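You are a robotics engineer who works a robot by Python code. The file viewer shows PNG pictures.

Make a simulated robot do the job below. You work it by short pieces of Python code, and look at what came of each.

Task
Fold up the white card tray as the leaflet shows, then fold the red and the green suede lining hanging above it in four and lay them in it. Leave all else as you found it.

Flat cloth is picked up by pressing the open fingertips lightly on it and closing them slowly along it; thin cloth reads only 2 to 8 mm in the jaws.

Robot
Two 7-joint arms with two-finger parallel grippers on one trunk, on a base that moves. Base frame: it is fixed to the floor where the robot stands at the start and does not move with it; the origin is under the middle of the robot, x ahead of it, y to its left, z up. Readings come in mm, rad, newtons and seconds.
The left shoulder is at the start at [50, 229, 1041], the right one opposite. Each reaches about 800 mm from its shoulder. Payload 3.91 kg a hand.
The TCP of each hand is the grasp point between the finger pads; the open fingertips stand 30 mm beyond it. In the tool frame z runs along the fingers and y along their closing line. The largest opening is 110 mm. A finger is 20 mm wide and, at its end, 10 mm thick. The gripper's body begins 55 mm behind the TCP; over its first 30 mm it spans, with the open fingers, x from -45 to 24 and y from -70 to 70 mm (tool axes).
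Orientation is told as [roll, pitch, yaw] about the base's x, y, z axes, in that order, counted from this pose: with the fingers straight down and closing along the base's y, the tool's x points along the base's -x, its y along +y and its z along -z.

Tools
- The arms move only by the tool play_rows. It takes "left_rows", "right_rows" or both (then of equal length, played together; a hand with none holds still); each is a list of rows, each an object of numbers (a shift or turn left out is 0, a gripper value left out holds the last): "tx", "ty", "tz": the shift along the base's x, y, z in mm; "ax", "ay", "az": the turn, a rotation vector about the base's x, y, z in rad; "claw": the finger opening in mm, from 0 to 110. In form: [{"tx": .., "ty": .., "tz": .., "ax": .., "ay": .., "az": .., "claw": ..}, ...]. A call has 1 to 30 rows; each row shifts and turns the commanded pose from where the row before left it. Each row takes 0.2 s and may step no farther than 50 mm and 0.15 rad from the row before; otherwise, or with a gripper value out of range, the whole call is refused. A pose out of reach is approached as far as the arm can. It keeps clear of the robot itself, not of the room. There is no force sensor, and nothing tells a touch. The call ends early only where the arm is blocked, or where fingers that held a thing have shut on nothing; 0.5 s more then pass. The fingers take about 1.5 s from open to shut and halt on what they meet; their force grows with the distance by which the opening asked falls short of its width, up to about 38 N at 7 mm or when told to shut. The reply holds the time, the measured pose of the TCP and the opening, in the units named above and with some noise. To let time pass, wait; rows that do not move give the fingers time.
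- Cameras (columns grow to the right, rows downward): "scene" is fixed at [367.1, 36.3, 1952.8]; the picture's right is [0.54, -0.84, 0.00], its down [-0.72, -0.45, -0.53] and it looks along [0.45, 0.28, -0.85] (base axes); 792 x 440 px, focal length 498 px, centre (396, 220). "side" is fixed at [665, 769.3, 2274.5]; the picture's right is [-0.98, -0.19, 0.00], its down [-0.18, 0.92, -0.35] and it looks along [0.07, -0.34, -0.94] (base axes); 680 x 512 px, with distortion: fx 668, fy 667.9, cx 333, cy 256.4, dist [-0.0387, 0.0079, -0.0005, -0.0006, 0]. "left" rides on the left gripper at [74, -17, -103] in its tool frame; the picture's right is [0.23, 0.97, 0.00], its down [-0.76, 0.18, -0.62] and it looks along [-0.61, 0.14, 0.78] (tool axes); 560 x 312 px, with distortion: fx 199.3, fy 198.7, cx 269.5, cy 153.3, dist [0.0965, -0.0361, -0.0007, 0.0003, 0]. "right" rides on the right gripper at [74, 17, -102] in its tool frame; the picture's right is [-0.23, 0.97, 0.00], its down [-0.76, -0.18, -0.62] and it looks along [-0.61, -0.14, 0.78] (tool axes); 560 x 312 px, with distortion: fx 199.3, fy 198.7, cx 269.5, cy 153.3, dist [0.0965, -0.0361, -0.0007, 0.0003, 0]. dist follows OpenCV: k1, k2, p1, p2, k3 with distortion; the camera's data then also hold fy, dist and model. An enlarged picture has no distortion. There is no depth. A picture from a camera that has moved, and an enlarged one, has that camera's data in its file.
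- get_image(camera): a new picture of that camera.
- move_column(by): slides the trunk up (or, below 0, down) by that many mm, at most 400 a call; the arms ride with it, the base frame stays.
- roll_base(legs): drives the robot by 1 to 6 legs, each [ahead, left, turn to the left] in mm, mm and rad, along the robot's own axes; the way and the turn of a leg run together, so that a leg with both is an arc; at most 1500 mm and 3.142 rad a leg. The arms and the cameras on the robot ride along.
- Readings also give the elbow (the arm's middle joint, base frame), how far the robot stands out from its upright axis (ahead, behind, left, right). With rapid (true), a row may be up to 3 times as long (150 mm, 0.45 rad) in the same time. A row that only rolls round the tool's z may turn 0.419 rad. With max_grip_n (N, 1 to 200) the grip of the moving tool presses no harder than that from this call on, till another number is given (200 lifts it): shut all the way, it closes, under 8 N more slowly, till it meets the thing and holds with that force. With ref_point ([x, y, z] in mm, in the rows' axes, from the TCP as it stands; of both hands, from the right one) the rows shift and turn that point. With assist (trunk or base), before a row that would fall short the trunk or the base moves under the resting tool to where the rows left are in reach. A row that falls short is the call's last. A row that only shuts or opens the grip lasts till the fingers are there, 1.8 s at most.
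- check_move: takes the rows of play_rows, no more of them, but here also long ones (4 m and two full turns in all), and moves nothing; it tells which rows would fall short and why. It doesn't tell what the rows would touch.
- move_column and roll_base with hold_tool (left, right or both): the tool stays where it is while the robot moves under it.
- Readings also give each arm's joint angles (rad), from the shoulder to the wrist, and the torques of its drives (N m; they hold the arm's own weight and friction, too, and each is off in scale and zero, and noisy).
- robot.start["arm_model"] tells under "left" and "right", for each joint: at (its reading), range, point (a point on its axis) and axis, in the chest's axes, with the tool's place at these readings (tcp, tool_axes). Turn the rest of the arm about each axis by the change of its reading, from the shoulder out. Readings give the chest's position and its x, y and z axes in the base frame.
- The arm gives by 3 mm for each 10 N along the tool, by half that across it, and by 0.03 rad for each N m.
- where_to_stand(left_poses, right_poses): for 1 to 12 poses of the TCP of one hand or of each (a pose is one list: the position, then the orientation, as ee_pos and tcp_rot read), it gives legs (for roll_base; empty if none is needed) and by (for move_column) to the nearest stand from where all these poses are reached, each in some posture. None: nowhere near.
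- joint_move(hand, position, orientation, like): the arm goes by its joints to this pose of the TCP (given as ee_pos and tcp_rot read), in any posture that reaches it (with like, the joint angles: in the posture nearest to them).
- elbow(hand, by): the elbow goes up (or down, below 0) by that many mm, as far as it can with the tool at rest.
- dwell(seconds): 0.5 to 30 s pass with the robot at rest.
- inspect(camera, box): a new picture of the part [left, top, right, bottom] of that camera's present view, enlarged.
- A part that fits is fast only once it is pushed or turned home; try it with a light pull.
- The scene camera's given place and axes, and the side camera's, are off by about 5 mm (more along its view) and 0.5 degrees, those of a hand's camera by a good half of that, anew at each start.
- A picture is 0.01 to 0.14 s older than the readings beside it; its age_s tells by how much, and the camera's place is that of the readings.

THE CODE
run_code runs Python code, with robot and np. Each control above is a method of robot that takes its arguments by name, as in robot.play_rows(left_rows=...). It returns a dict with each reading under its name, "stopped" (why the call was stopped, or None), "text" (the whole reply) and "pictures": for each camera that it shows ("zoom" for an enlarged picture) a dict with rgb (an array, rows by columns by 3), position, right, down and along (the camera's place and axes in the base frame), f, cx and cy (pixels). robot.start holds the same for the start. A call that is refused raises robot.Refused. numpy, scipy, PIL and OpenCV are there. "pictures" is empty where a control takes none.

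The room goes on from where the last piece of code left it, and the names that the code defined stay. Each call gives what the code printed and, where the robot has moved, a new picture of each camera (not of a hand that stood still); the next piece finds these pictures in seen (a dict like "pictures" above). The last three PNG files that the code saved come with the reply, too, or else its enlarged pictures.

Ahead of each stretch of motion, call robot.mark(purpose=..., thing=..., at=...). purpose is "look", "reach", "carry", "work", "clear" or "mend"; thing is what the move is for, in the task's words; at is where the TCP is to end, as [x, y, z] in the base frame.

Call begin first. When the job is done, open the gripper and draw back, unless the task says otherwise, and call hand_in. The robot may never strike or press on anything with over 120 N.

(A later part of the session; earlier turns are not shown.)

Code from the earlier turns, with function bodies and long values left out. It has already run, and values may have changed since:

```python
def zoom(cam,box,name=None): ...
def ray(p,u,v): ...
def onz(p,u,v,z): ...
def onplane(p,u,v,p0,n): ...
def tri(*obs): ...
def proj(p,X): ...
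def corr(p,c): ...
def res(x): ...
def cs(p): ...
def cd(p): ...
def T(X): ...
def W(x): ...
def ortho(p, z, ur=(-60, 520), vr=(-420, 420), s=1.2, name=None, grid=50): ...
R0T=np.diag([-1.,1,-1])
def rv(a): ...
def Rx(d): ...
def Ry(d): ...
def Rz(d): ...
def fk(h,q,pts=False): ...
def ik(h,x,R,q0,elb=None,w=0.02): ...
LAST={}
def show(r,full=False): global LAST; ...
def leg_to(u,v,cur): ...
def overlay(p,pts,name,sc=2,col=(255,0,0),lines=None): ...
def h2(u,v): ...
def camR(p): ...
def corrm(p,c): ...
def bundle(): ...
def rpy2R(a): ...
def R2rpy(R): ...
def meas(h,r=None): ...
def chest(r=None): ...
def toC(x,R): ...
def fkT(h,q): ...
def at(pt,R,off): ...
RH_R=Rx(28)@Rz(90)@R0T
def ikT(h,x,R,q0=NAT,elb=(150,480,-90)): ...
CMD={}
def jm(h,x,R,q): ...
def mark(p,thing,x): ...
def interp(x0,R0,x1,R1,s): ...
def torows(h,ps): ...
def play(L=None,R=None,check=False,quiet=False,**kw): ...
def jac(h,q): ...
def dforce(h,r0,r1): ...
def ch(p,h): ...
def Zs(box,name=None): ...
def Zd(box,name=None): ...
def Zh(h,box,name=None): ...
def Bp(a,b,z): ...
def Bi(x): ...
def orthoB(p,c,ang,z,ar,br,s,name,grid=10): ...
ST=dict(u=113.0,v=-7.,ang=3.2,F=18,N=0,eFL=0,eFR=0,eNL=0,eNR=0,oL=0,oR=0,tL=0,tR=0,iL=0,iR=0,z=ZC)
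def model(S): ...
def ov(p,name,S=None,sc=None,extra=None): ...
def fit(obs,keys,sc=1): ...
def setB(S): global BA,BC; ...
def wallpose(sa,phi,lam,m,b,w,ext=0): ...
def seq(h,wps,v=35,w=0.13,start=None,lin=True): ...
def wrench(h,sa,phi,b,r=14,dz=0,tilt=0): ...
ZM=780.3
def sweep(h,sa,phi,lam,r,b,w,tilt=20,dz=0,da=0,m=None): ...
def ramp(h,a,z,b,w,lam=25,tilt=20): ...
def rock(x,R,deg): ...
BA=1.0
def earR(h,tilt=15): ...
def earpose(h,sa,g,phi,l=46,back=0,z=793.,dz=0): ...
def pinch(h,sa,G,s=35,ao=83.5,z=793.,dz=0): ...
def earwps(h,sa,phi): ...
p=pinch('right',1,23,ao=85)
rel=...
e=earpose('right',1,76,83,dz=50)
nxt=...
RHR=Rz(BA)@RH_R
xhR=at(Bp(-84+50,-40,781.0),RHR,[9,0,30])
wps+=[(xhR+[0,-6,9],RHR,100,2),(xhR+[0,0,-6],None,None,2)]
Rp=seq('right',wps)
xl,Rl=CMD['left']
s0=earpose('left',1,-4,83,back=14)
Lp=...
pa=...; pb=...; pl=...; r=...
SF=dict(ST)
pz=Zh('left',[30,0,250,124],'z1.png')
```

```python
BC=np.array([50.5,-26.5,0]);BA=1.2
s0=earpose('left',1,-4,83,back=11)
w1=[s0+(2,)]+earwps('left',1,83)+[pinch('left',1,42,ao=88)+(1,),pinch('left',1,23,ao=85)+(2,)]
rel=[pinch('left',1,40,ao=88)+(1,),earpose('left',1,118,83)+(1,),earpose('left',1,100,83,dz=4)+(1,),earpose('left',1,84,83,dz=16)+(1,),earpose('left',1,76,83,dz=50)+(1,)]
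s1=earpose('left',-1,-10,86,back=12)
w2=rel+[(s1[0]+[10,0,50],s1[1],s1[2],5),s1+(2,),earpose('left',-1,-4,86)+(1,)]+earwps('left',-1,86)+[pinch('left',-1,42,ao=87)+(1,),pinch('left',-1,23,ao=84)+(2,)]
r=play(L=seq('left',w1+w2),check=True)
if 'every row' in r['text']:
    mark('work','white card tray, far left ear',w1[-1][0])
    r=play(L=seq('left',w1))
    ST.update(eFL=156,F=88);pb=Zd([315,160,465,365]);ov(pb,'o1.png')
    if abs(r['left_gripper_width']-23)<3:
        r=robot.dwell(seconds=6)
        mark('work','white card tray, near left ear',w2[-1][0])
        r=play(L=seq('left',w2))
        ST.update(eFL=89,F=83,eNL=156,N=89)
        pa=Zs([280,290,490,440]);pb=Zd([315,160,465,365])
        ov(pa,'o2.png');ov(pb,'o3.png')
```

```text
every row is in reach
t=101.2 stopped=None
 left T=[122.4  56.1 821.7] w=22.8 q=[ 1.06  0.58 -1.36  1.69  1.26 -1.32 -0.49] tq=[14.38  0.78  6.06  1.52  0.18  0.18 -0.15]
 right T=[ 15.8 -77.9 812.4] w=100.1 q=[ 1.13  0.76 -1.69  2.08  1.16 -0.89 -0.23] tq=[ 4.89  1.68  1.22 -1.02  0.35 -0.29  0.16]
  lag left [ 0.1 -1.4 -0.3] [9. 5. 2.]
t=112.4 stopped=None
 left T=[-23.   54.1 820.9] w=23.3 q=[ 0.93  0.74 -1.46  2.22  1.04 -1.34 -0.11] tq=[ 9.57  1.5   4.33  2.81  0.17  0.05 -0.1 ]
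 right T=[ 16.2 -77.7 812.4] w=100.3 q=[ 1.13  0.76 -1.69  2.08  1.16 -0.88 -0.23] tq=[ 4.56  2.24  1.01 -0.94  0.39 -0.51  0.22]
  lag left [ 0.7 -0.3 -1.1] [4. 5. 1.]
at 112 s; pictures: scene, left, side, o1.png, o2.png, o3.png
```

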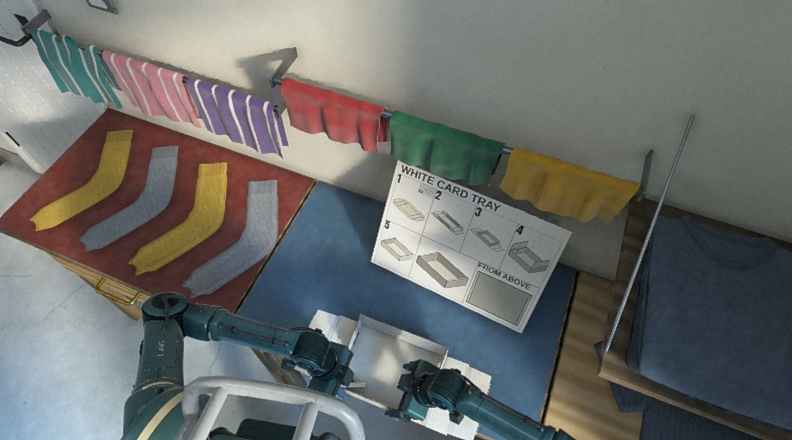

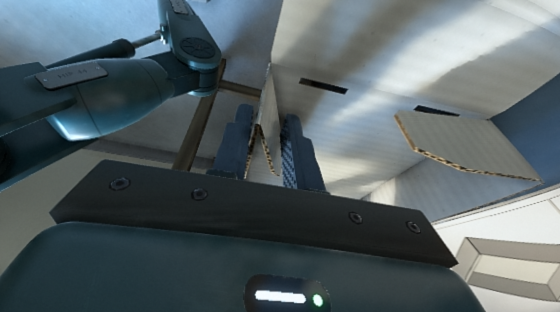

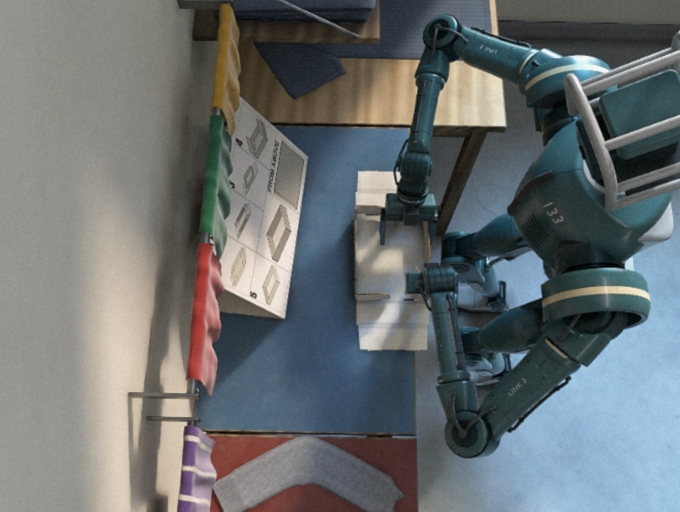

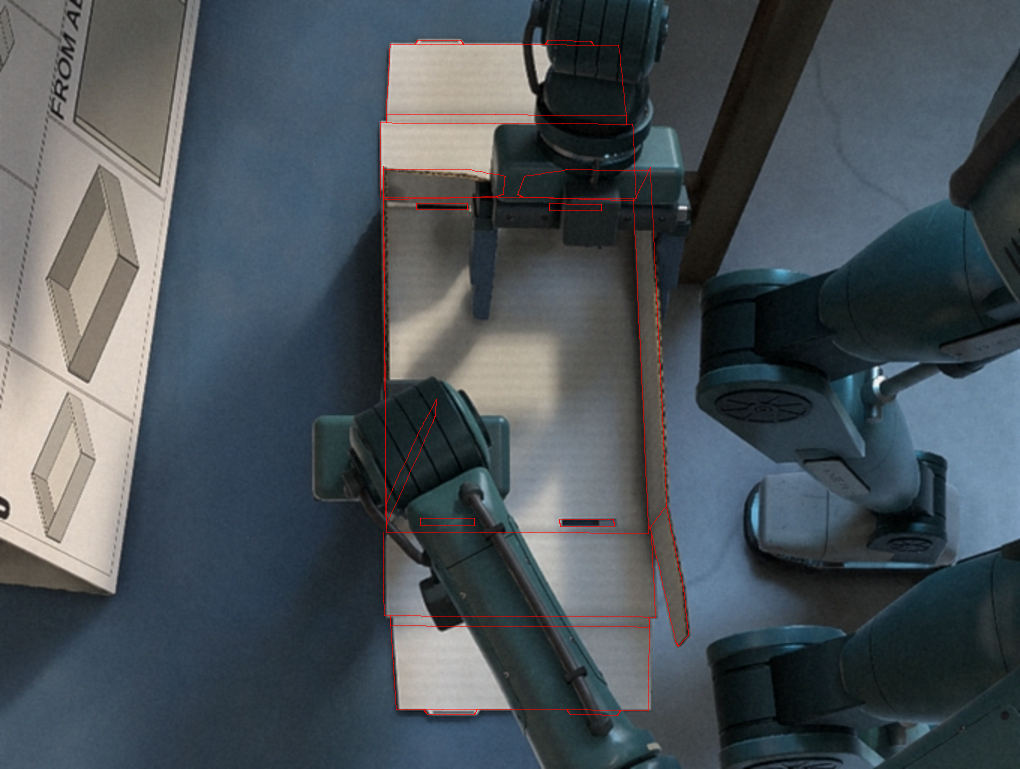

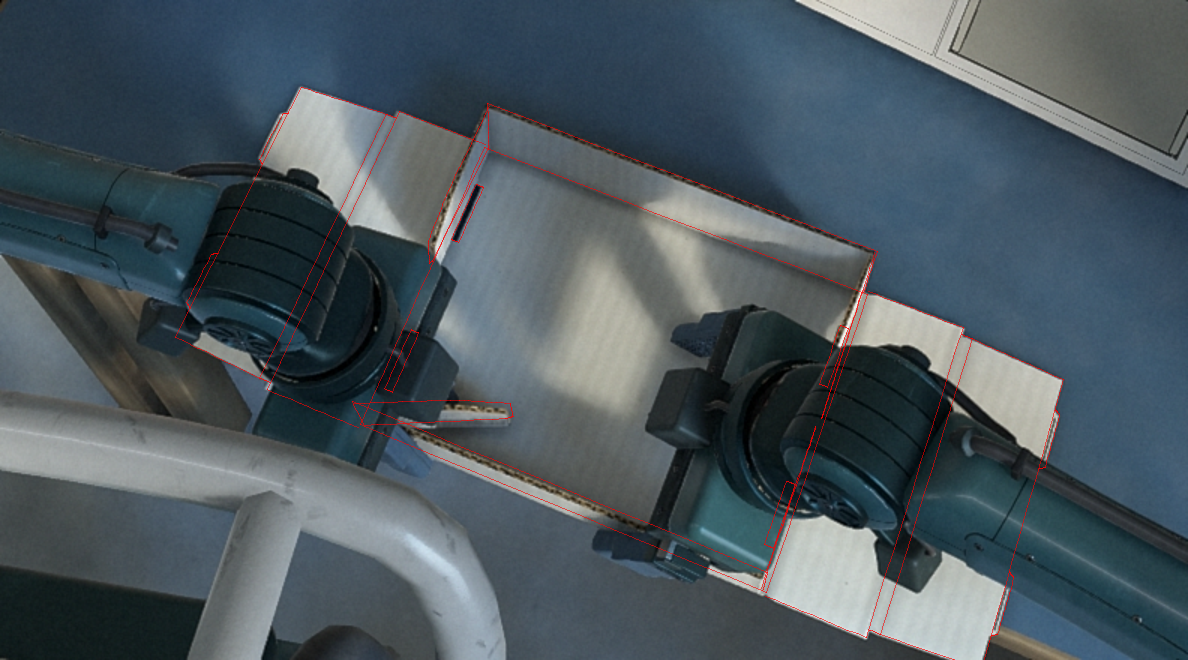

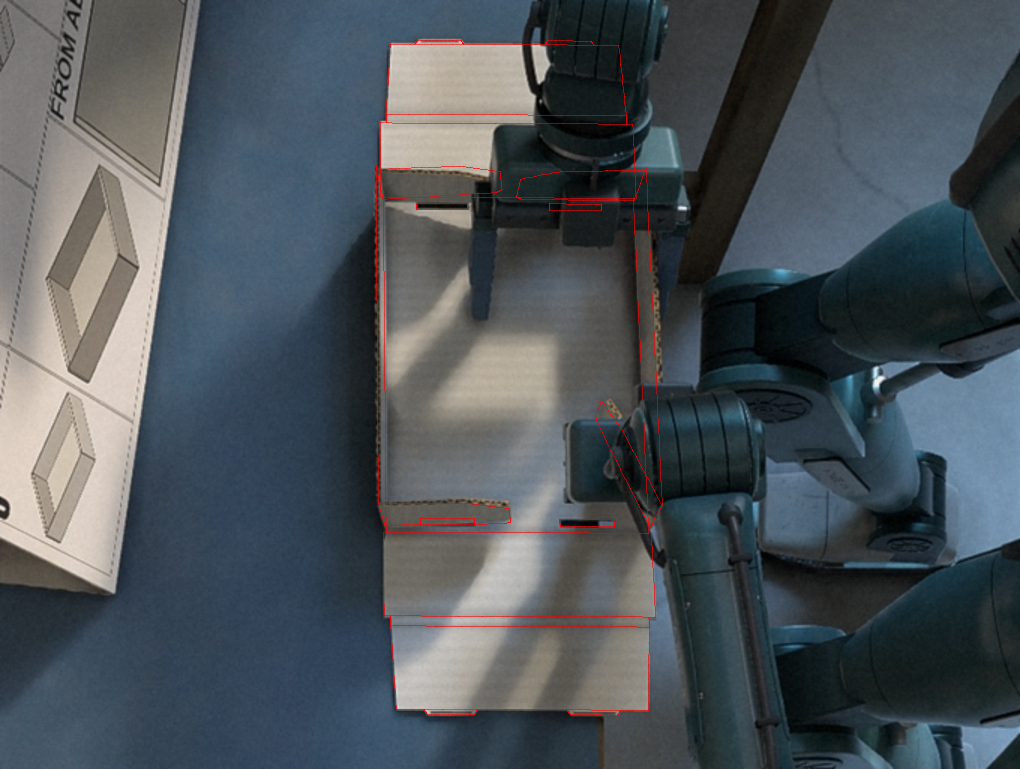

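```python
def endR(h,lam):
    sb=1 if h=='left' else -1
    return Rz(BA)@Rx(-sb*lam)@R0T
def endramp(h,th,a,m=14,lam=25,w=12,ext=0,dz=0):
    sb=1 if h=='left' else -1;t=np.radians(th);l=np.radians(lam)
    L=111-1.5*min(th/40,1)
    E=np.array([113+L*np.cos(t)+1.3*np.sin(t),ZM+L*np.sin(t)-1.3*np.cos(t)])
    tip=E+m*np.array([-np.sin(l),-np.cos(l)])+[ext,dz];R=endR(h,lam)
    return at(Bp(a,sb*tip[0],tip[1]),R,[0,-sb*(w/2+10),30]),R,w
def endroll(h,to,psi,a,lam,rho=38,xo=-14,dz=0,dx=0):
    sb=1 if h=='left' else -1;l=np.radians(lam)
    def dr(deg): return np.array([np.sin(np.radians(deg)),np.cos(np.radians(deg))])  # from upright, inward positive
    o=to-90
    C=53.2*dr(o)+6.3*dr(o+psi/2)+rho*dr(o+psi);n=dr(o+psi-90)
    ey=np.array([np.cos(l),np.sin(l)])   # tool closing direction, inward
    c=C+n*(1.3+5*abs(n@ey))+[dx,dz]
    pad=c-5*ey
    w=max(12,(pad[0]-xo)/np.cos(l));R=endR(h,lam)
    return at(Bp(a,sb*(113-pad[0]),ZM+pad[1]),R,[0,-sb*w/2,30]),R,w
r=robot.dwell(seconds=5)
rel=[pinch('left',-1,40,ao=87)+(1,),earpose('left',-1,118,86)+(1,),earpose('left',-1,100,86,dz=4)+(1,),earpose('left',-1,84,86,dz=14)+(1,)]
e0=endramp('left',0,-70,ext=13)
x1,R1,w1_=earpose('left',-1,72,86,dz=45)
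wps=rel+[(x1,R1,w1_,1),(e0[0]+[0,0,40],e0[1],12,11),e0+(2,)]
Lp=seq('left',wps)
for x,R,c in Lp[4:]: print(Bi(x+R@[0,0,30]).round(),round(c))
up=[endramp('left',t,-70)+(1,) for t in (0,4,10,18,28,39,50)]+[endroll('left',to,ps,a,lam)+(1,) for to,ps,a,lam in((52,16,-62,25),(62,17,-44,24),(72,18,-24,22),(81,20,-8,20),(88,24,0,18))]
for x,R,c,_ in up: print(Bi(x+R@[0,-(c/2+10),30]).round(1),round(c))
xr,Rr=CMD['right'];pv=xr+Rr@[9,-55,30];Q=Ry(1.7)
Rp=seq('right',[(None,None,None,8),(pv+Q@(xr-pv)+[0,0,-2],Q@Rr,None,2)])
r=play(seq('left',wps+up),Rp,check=True)
if 'every row' in r['text']:
    mark('reach','white card tray, left end flap',e0[0])
    r=play(Lp,Rp)
    ST.update(eNL=89,N=87)
    pa=Zs([280,290,490,440]);pb=Zd([315,160,465,365])
    ov(pa,'o1.png');ov(pb,'o2.png');pl=ch(seen['left'],'left');pl=ch(robot.get_image(camera='left')['pictures']['left'],'left');ov(pl,'o3.png')
```

```text
[-70. 137. 838.] 43
[-70. 147. 834.] 12
[-70. 157. 831.] 12
[-71. 167. 827.] 12
[-71. 177. 824.] 12
[-71. 187. 820.] 12
[-71. 196. 817.] 12
[-71. 206. 813.] 12
[-71. 216. 810.] 12
[-71. 226. 807.] 12
[-70. 236. 803.] 12
[-70. 246. 800.] 12
[-70. 246. 780.] 12
[-70. 246. 760.] 12
[-70.  218.1 766.3] 12
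[-70.  217.8 774. ] 12
[-70.  216.3 785.5] 12
[-70.  212.4 800.5] 12
[-70.  204.8 818.1] 12
[-70.  193.  835.5] 12
[-70.  178.5 850.7] 12
[-62.  164.4 862.7] 12
[-44.  148.8 871.4] 12
[-24.  131.7 877. ] 12
[ -8.  114.7 879.2] 12
[ -0.   99.5 878.4] 19
every row is in reach
t=121.5 stopped=None
 left T=[-25.1 229.9 785.3] w=12.0 q=[ 0.66  1.35 -1.3   2.12  1.43 -0.86  0.67] tq=[ 6.54  5.88  4.36  1.61  0.24  0.16 -0.08]
 right T=[ 17.1 -77.5 813.5] w=100.1 q=[ 1.13  0.76 -1.68  2.06  1.21 -0.88 -0.26] tq=[ 4.46  1.47  0.71 -1.87  0.4  -0.67  0.21]
  lag left [-0.2 -0.3 -1.4] [1. 5. 1.]
  lag right [ 2.1 -1.3  8.2] [ 10. -36.  -9.]
at 121 s; pictures: scene, left, side, o1.png, o2.png, o3.png
```

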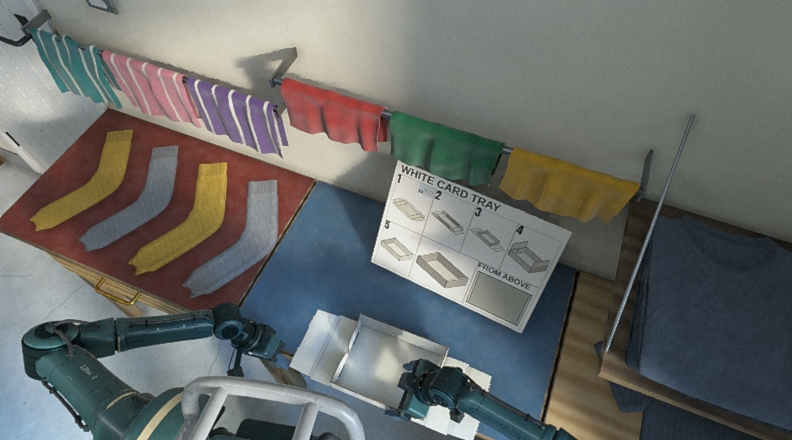

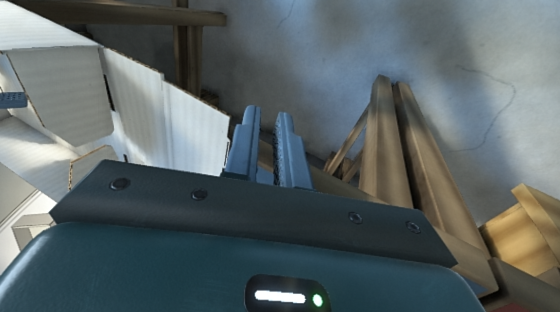

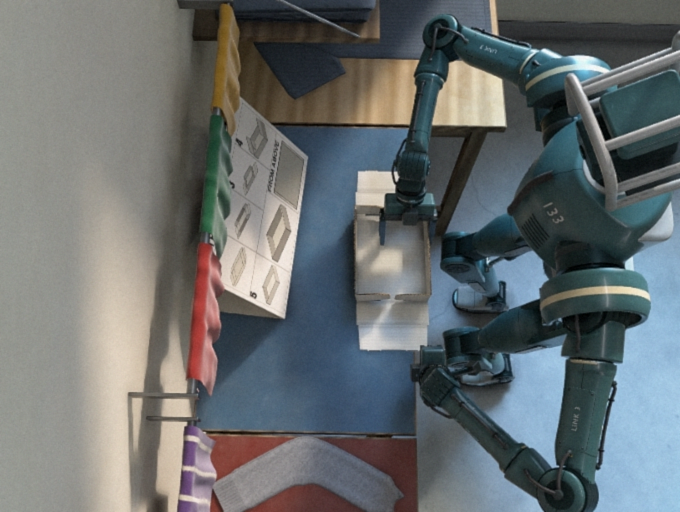

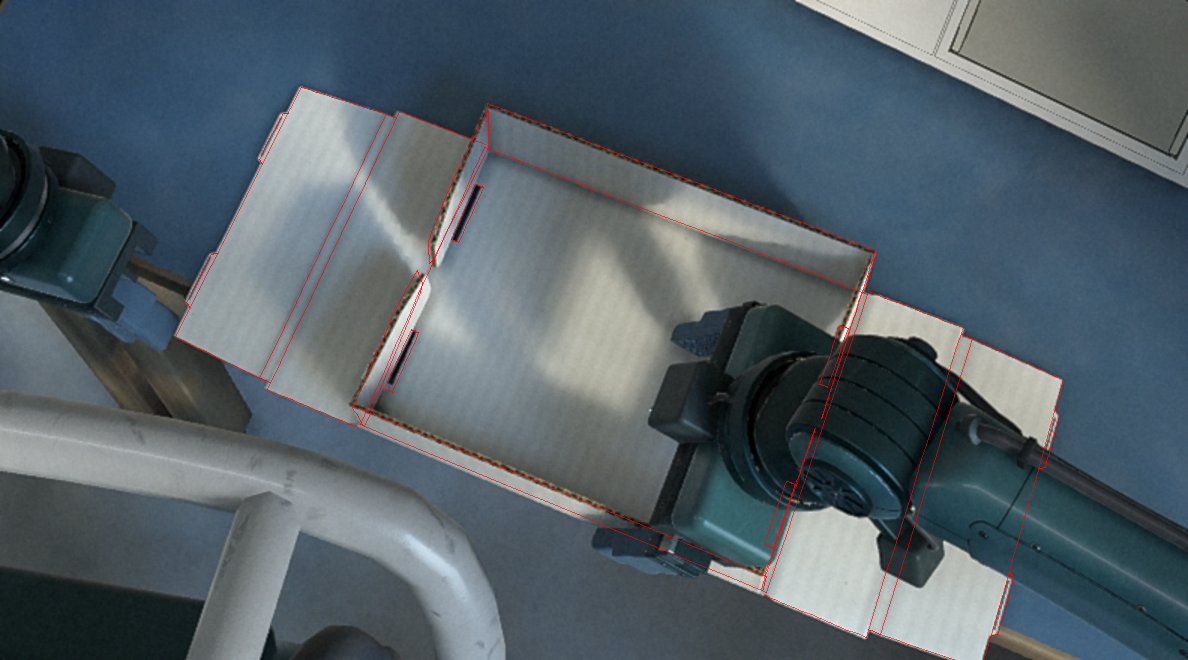

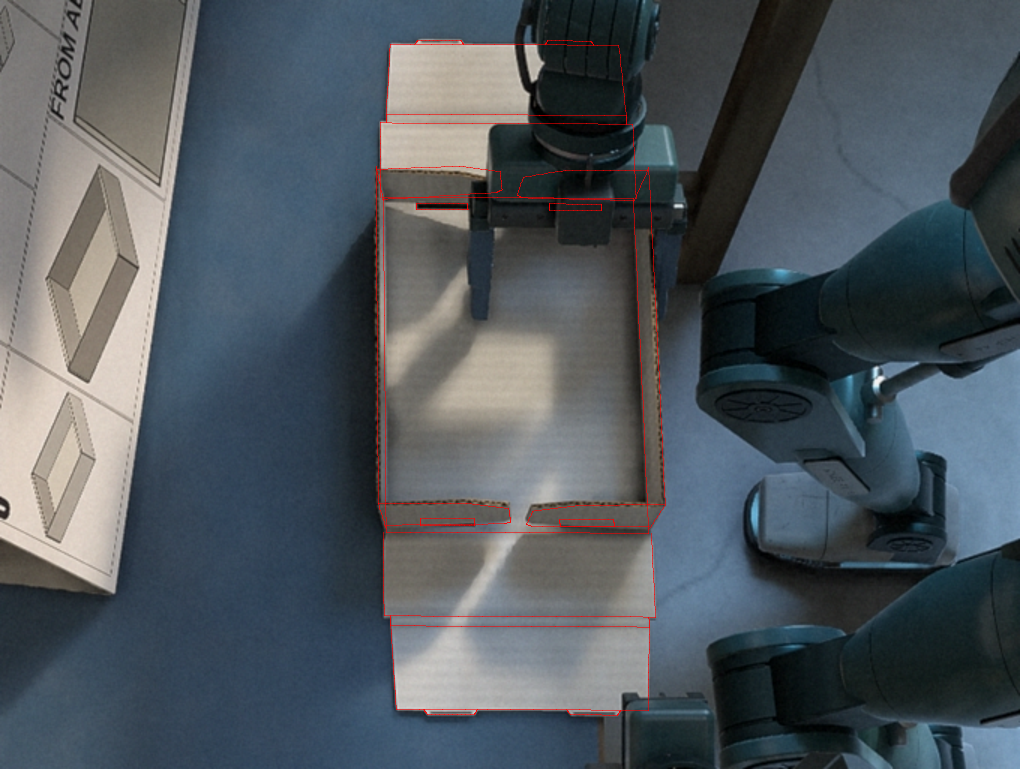

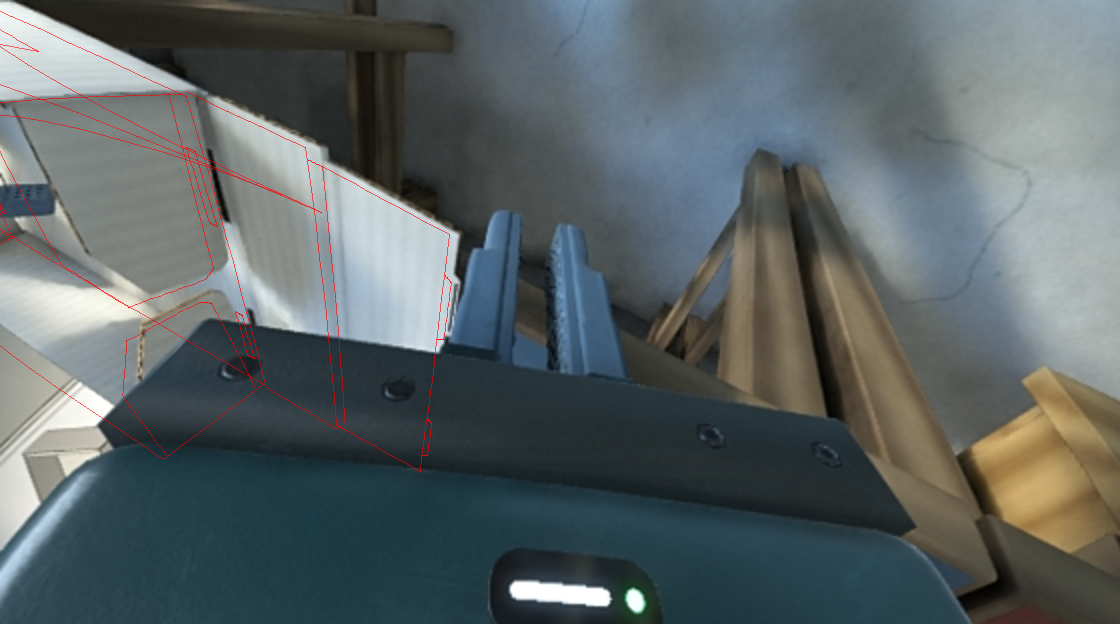

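```python
mark('work','white card tray, left end wall',up[-1][0])
r0=LAST
r=play(L=seq('left',up))
print(dforce('left',r0,r))
ST.update(oL=86,tL=12,iL=12)
pa=Zs([280,290,490,440]);pb=Zd([315,160,465,365])
ov(pa,'o1.png');ov(pb,'o2.png');pl=ch(robot.get_image(camera='left')['pictures']['left'],'left');S=dict(ST);S.update(u=50.5,v=-26.5,z=781);ov(pl,'o3.png',S)
```

```text
t=124.4 stopped=None
 left T=[ 47.6 101.  899.9] w=18.7 q=[ 1.06  0.87 -1.23  2.12  1.38 -1.4   1.19] tq=[11.84  1.56  5.88  0.74 -0.13  0.75 -0.12]
 right T=[ 17.3 -77.3 813.5] w=100.1 q=[ 1.13  0.75 -1.68  2.06  1.21 -0.88 -0.26] tq=[ 4.26  1.54  0.48 -1.36  0.4  -0.69  0.19]
  lag left [-0.3  0.2 -1. ] [ 2.  5. -5.]
[ 3.41 -2.23  6.75]
at 124 s; pictures: scene, left, side, o1.png, o2.png, o3.png
```

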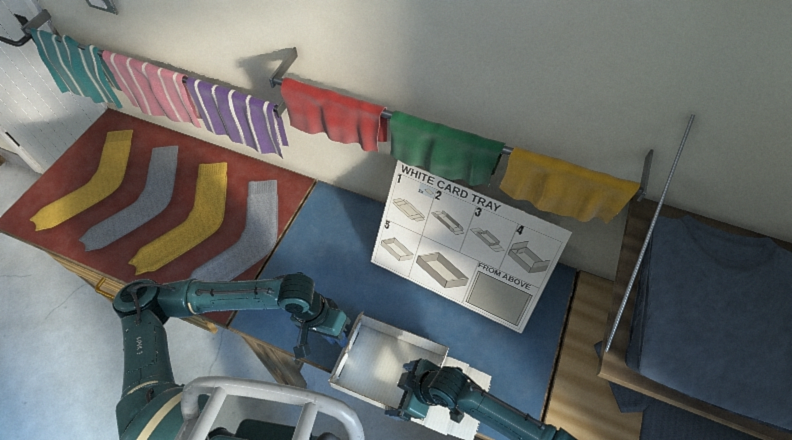

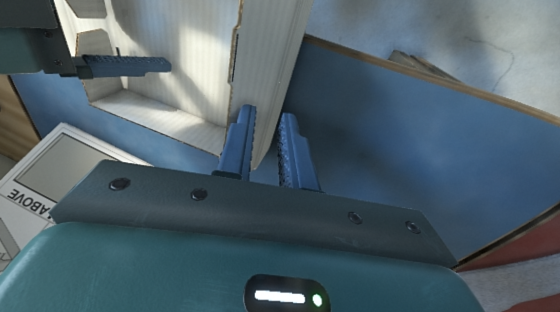

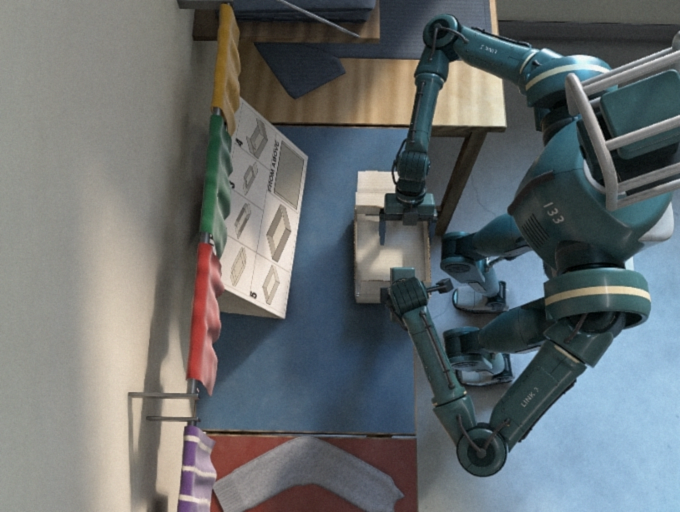

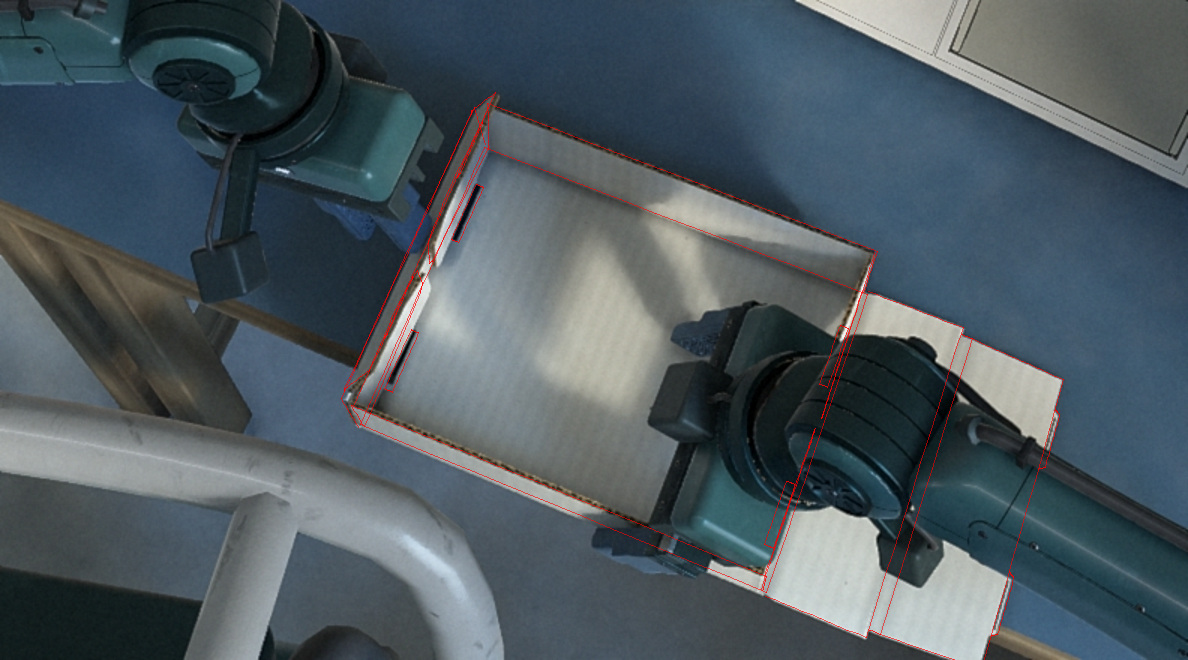

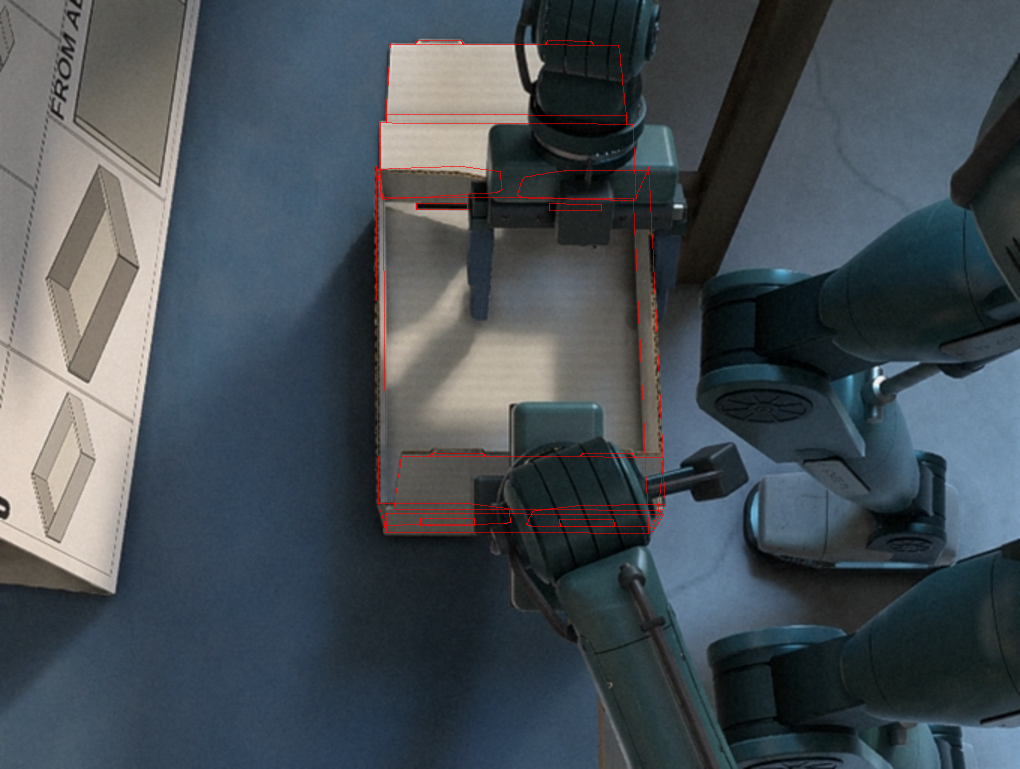

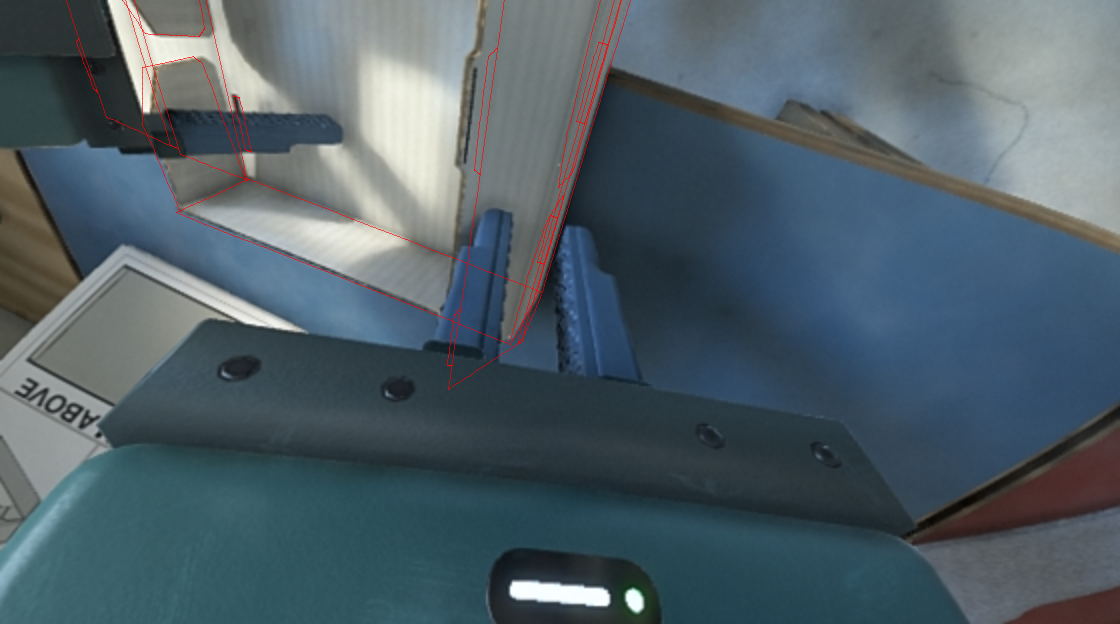

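```python
ro=[endroll('left',91,ps,0,lam)+(1,) for ps,lam in((36,15),(50,11),(64,7),(78,3),(92,0),(106,0),(120,0))]
for x,R,c,_ in ro: print(Bi(x+R@[0,-(c/2),30]).round(1),round(c))
r=play(L=seq('left',ro),check=True)
if 'every row' in r['text']:
    mark('work','white card tray, left inner wall',ro[-1][0])
    r0=LAST
    r=play(L=seq('left',ro))
    print(dforce('left',r0,r))
    ST.update(oL=90,tL=58,iL=58)
    pa=Zs([300,295,430,400]);pb=Zd([335,230,445,330])
    ov(pa,'o1.png');ov(pb,'o2.png');pl=Zh('left',[140,0,400,200],'z1.png')
```

```text
[  0.   95.5 871.1] 33
[ -0.   87.  864.9] 41
[ -0.   80.4 856.8] 47
[  0.   76.1 847.3] 51
[  0.   74.4 837.4] 53
[  0.   74.8 828.7] 52
[ -0.   77.  820.3] 50
every row is in reach
t=126.2 stopped=None
 left T=[ 48.8  74.7 851.5] w=51.4 q=[ 1.12  0.6  -1.43  1.99  1.19 -1.6   1.37] tq=[10.61  1.18  4.02  0.65  0.01 -0.08 -0.16]
 right T=[ 17.3 -77.4 813.4] w=100.3 q=[ 1.13  0.76 -1.68  2.06  1.21 -0.88 -0.26] tq=[ 3.92  1.82  0.45 -1.75  0.51 -0.7   0.21]
  lag left [ 0.4 -0.8  1.2] [-3. -0.  1.]
[-2.12  3.04 -2.19]
at 126 s; pictures: scene, left, side, o1.png, o2.png, z1.png
```

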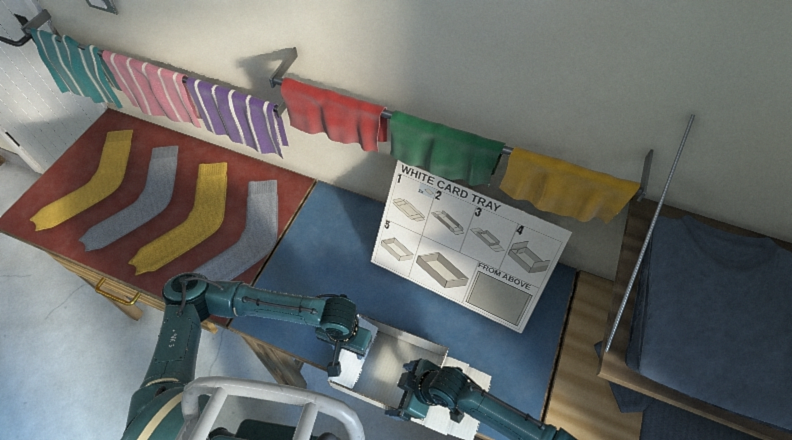

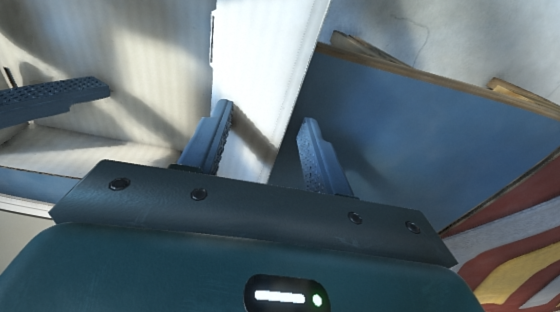

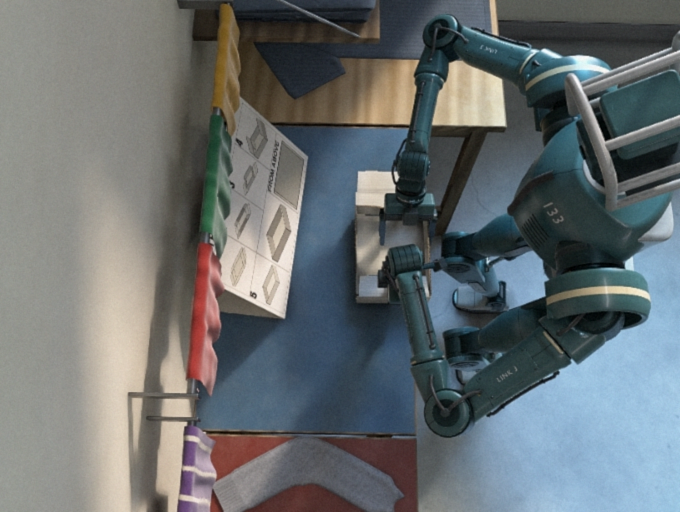

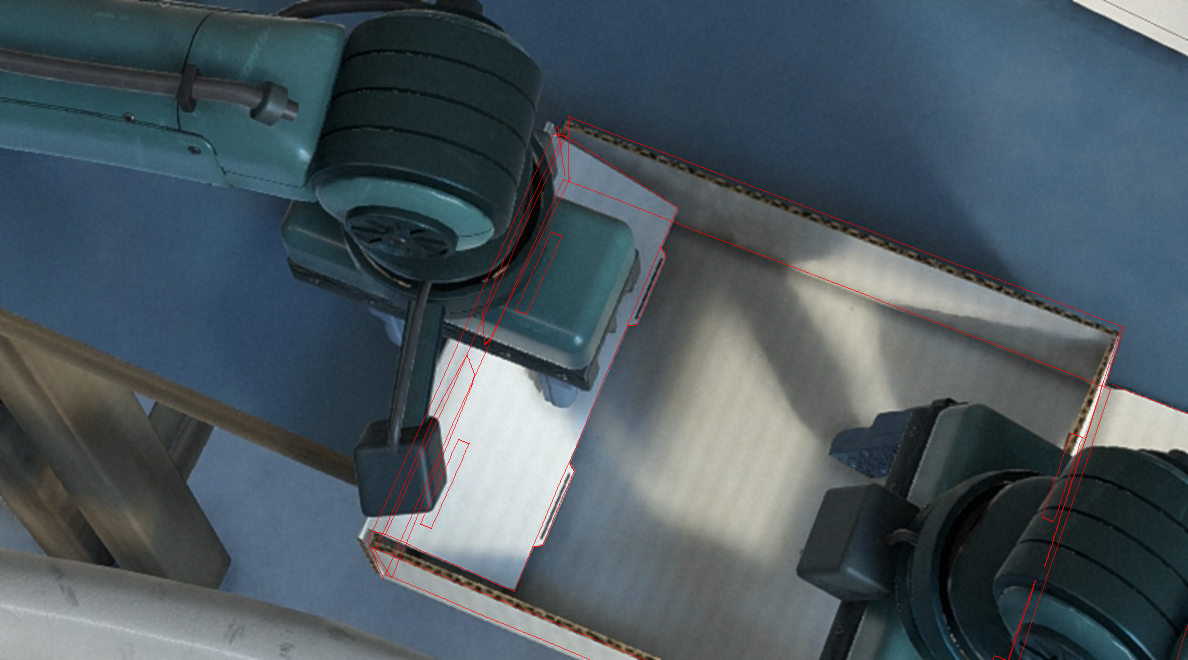

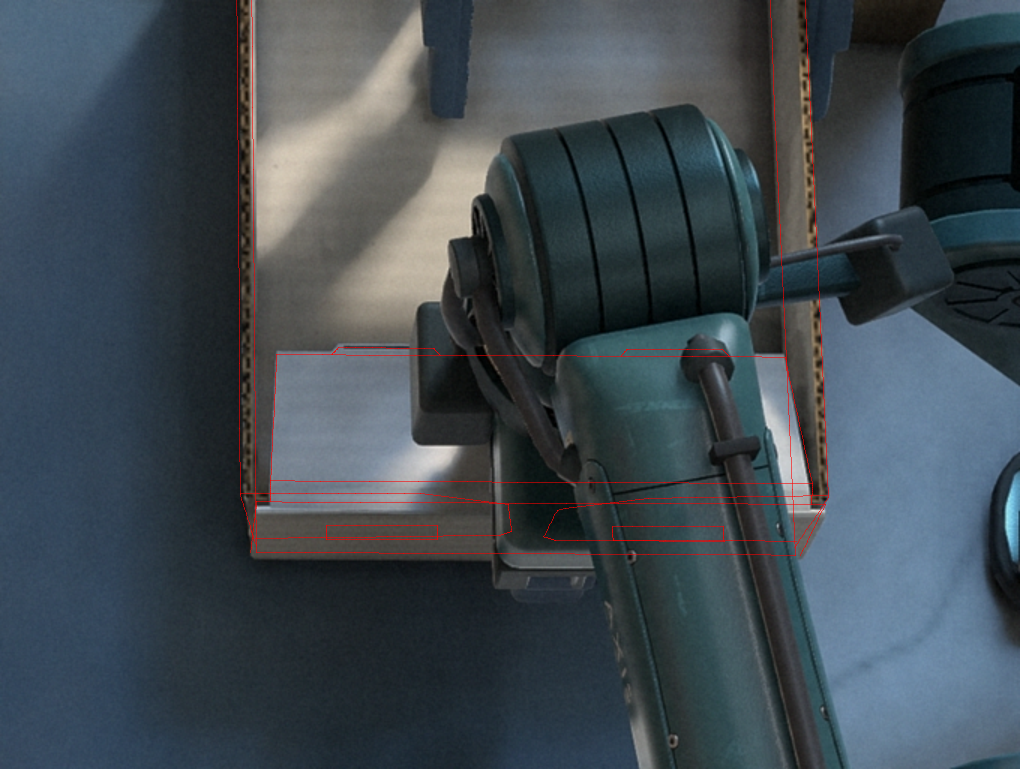

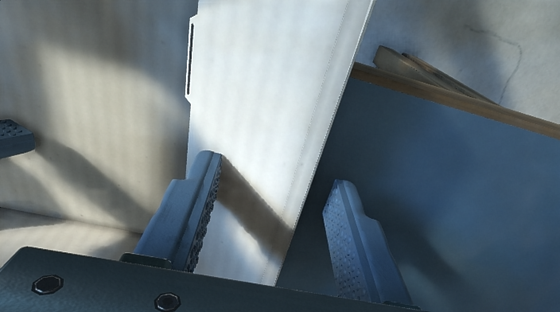

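```python
def endpinch(h,w,z=15,x=3.15):
    sb=1 if h=='left' else -1;R=endR(h,0)
    return at(Bp(0,sb*(113-x),ZM+z),R,[0,0,30]),R,w
ro=[endroll('left',90,ps,0,0,xo=xo)+(1,) for ps,xo in((131,-9),(142,-4),(153,-2.5),(163,-2))]+[endpinch('left',14,z=17.5,x=5.5)+(1,),endpinch('left',6,z=17)+(2,),(None,None,None,1)]
for x,R,c,_ in ro[:-1]: print(Bi(x+R@[0,-(c/2),30]).round(1),round(c))
mark('work','white card tray, left inner wall',ro[-2][0])
r0=LAST
r=play(L=seq('left',ro))
print(dforce('left',r0,r))
ST.update(oL=90,tL=90,iL=90,F=86)
pa=Zs([300,295,430,400]);pb=Zd([335,230,445,330])
ov(pa,'o1.png');ov(pb,'o2.png');pl=Zh('right',[180,130,360,220],'z1.png')
```

```text
[ -0.   80.6 814.6] 41
[  0.   84.5 808.8] 32
[  0.   89.5 803.7] 26
[ -0.   94.8 799.9] 20
[ -0.  100.5 797.8] 14
[  0.  106.8 797.3] 6
t=127.9 stopped=None
 left T=[ 49.5  79.4 837.3] w=17.8 q=[ 1.09  0.63 -1.44  1.98  1.16 -1.56  1.34] tq=[ 5.47  3.58 -0.63 -2.27 -0.78 -1.04  0.07]
 right T=[ 17.4 -77.2 813.4] w=100.3 q=[ 1.13  0.75 -1.68  2.06  1.21 -0.88 -0.26] tq=[ 4.13  2.79  0.21 -0.31  0.7  -1.04  0.28]
  lag left [ 1.3 -4.  10. ] [-23.  -4.  -4.]
[  2.29   4.73 -16.93]
at 128 s; pictures: scene, left, side, o1.png, o2.png, z1.png
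```

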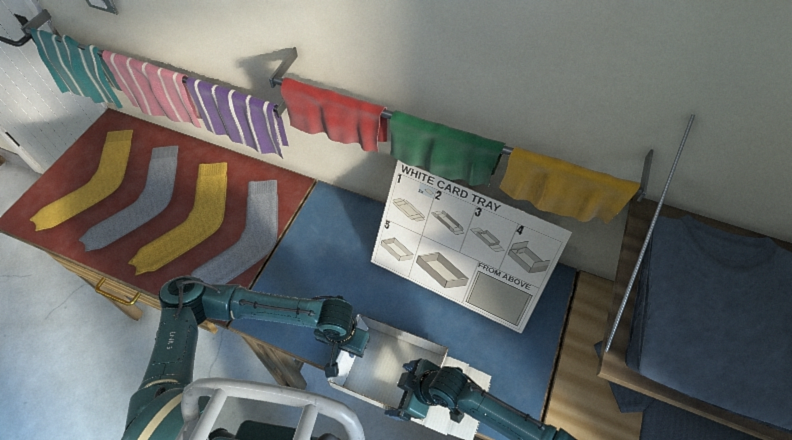

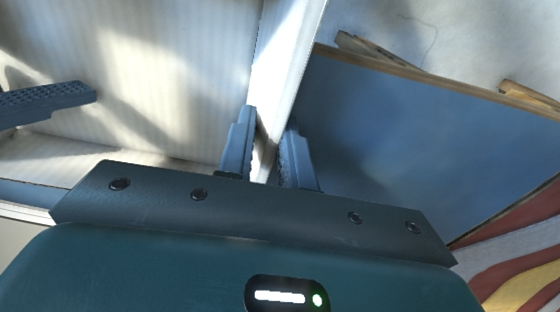

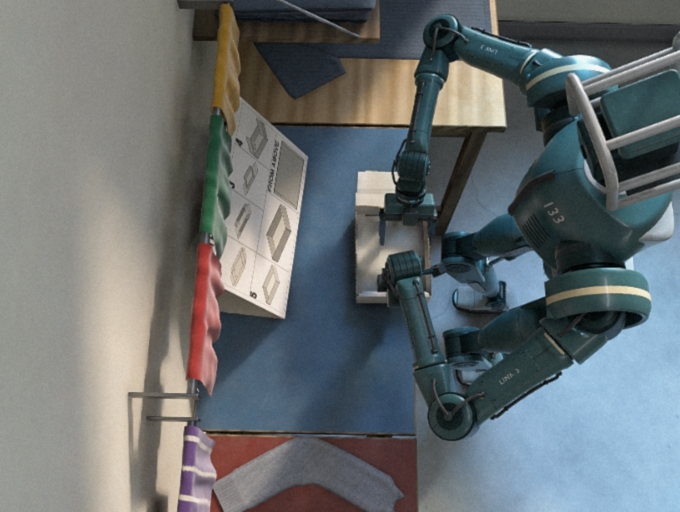

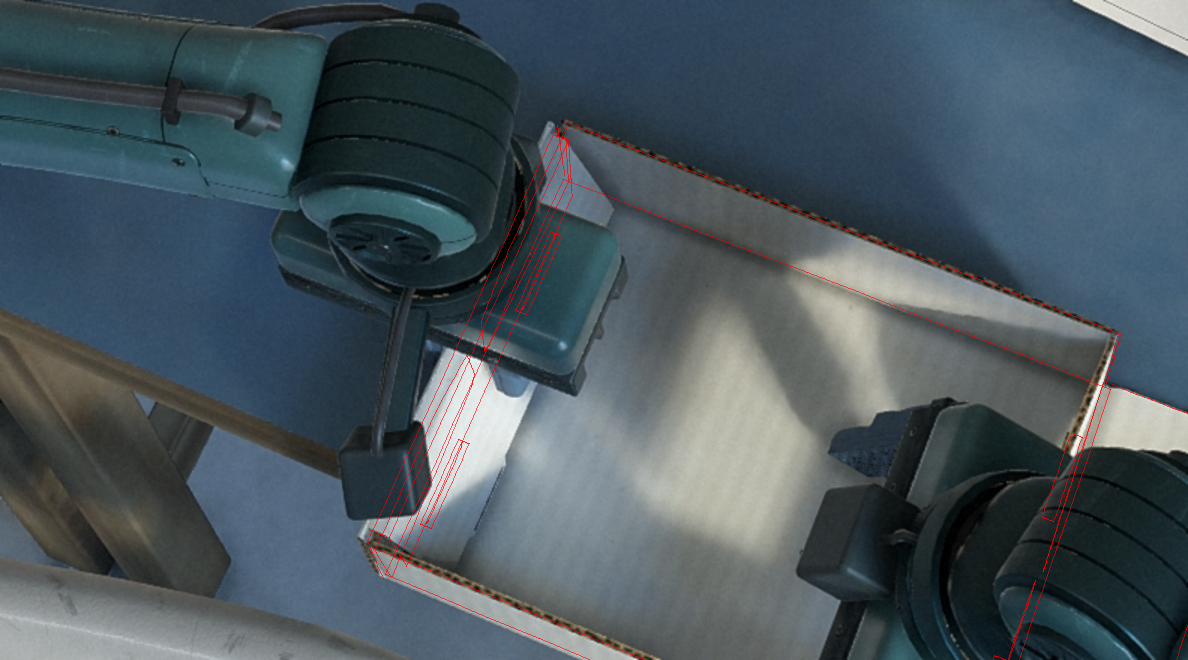

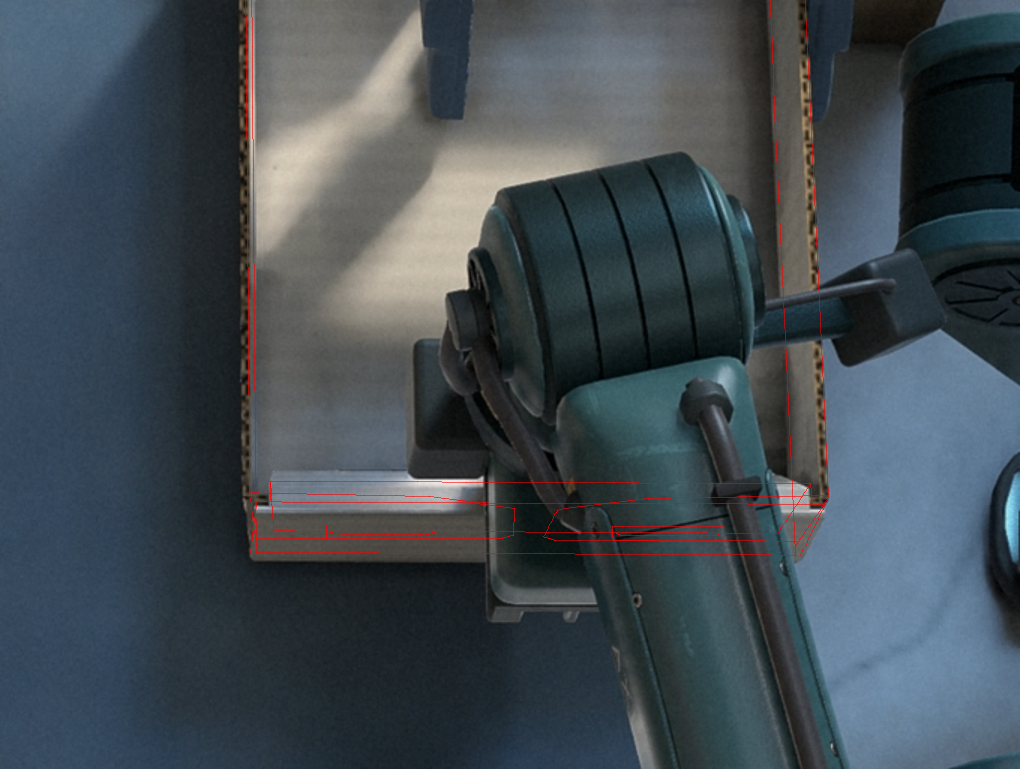

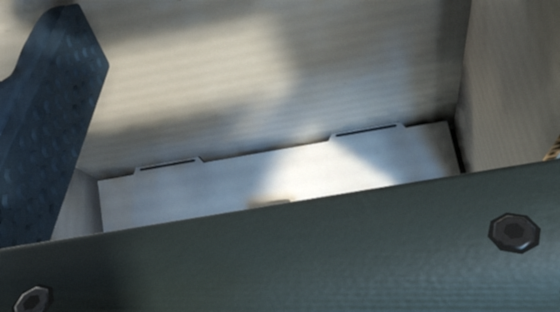

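```python
def endpad(h,x,z,w,a=0,lam=0):
    sb=1 if h=='left' else -1;R=endR(h,lam)
    return at(Bp(a,sb*(113-x),ZM+z),R,[0,-sb*w/2,30]),R,w
wps=[endpad('left',16,26,18)+(1,),endpad('left',18.5,20,29)+(1,),endpad('left',21,12,38)+(1,),endpad('left',22.5,6.5,40)+(1,),endpad('left',17,7.5,40)+(1,),endpad('left',11,9,40)+(1,),endpad('left',6,10,40)+(1,),endpad('left',1.5,10,40)+(1,)]
Rp=seq('right',[(CMD['right'][0]+[0,0,-4],None,None,2)])
mark('work','white card tray, left inner wall',wps[-1][0])
r0=LAST
r=play(seq('left',wps),Rp)
print(dforce('left',r0,r))
x,R=meas('left');w=r['left_gripper_width'];p=Bi(x+R@[0,-w/2,30]);print('pad x,z',113-p[1],p[2]-ZM)
pa=Zs([300,295,430,400]);pb=Zd([335,230,445,330])
ov(pa,'o1.png');ov(pb,'o2.png');pl=Zh('right',[200,140,340,220],'z1.png')
```

```text
t=130.0 stopped=None
 left T=[ 47.8  97.6 821.4] w=40.1 q=[ 1.05  0.69 -1.45  1.99  1.13 -1.51  1.3 ] tq=[10.48  8.6   2.39 -1.5  -0.61 -3.51 -0.18]
 right T=[ 17.6 -72.2 812.7] w=100.6 q=[ 1.13  0.74 -1.68  2.05  1.2  -0.87 -0.28] tq=[ 1.9   8.04 -3.95 -4.94  0.76 -3.51  0.56]
  lag left [ 0.  -7.4  1.1] [-28.  -5.  -2.]
  lag right [ 2.6  4.  11.4] [ 28. -48.  10.]
[-4.27 13.26 19.32]
pad x,z 9.740373777069621 11.67332129330805
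at 130 s; pictures: scene, right, left, side, o1.png, o2.png, z1.png
```

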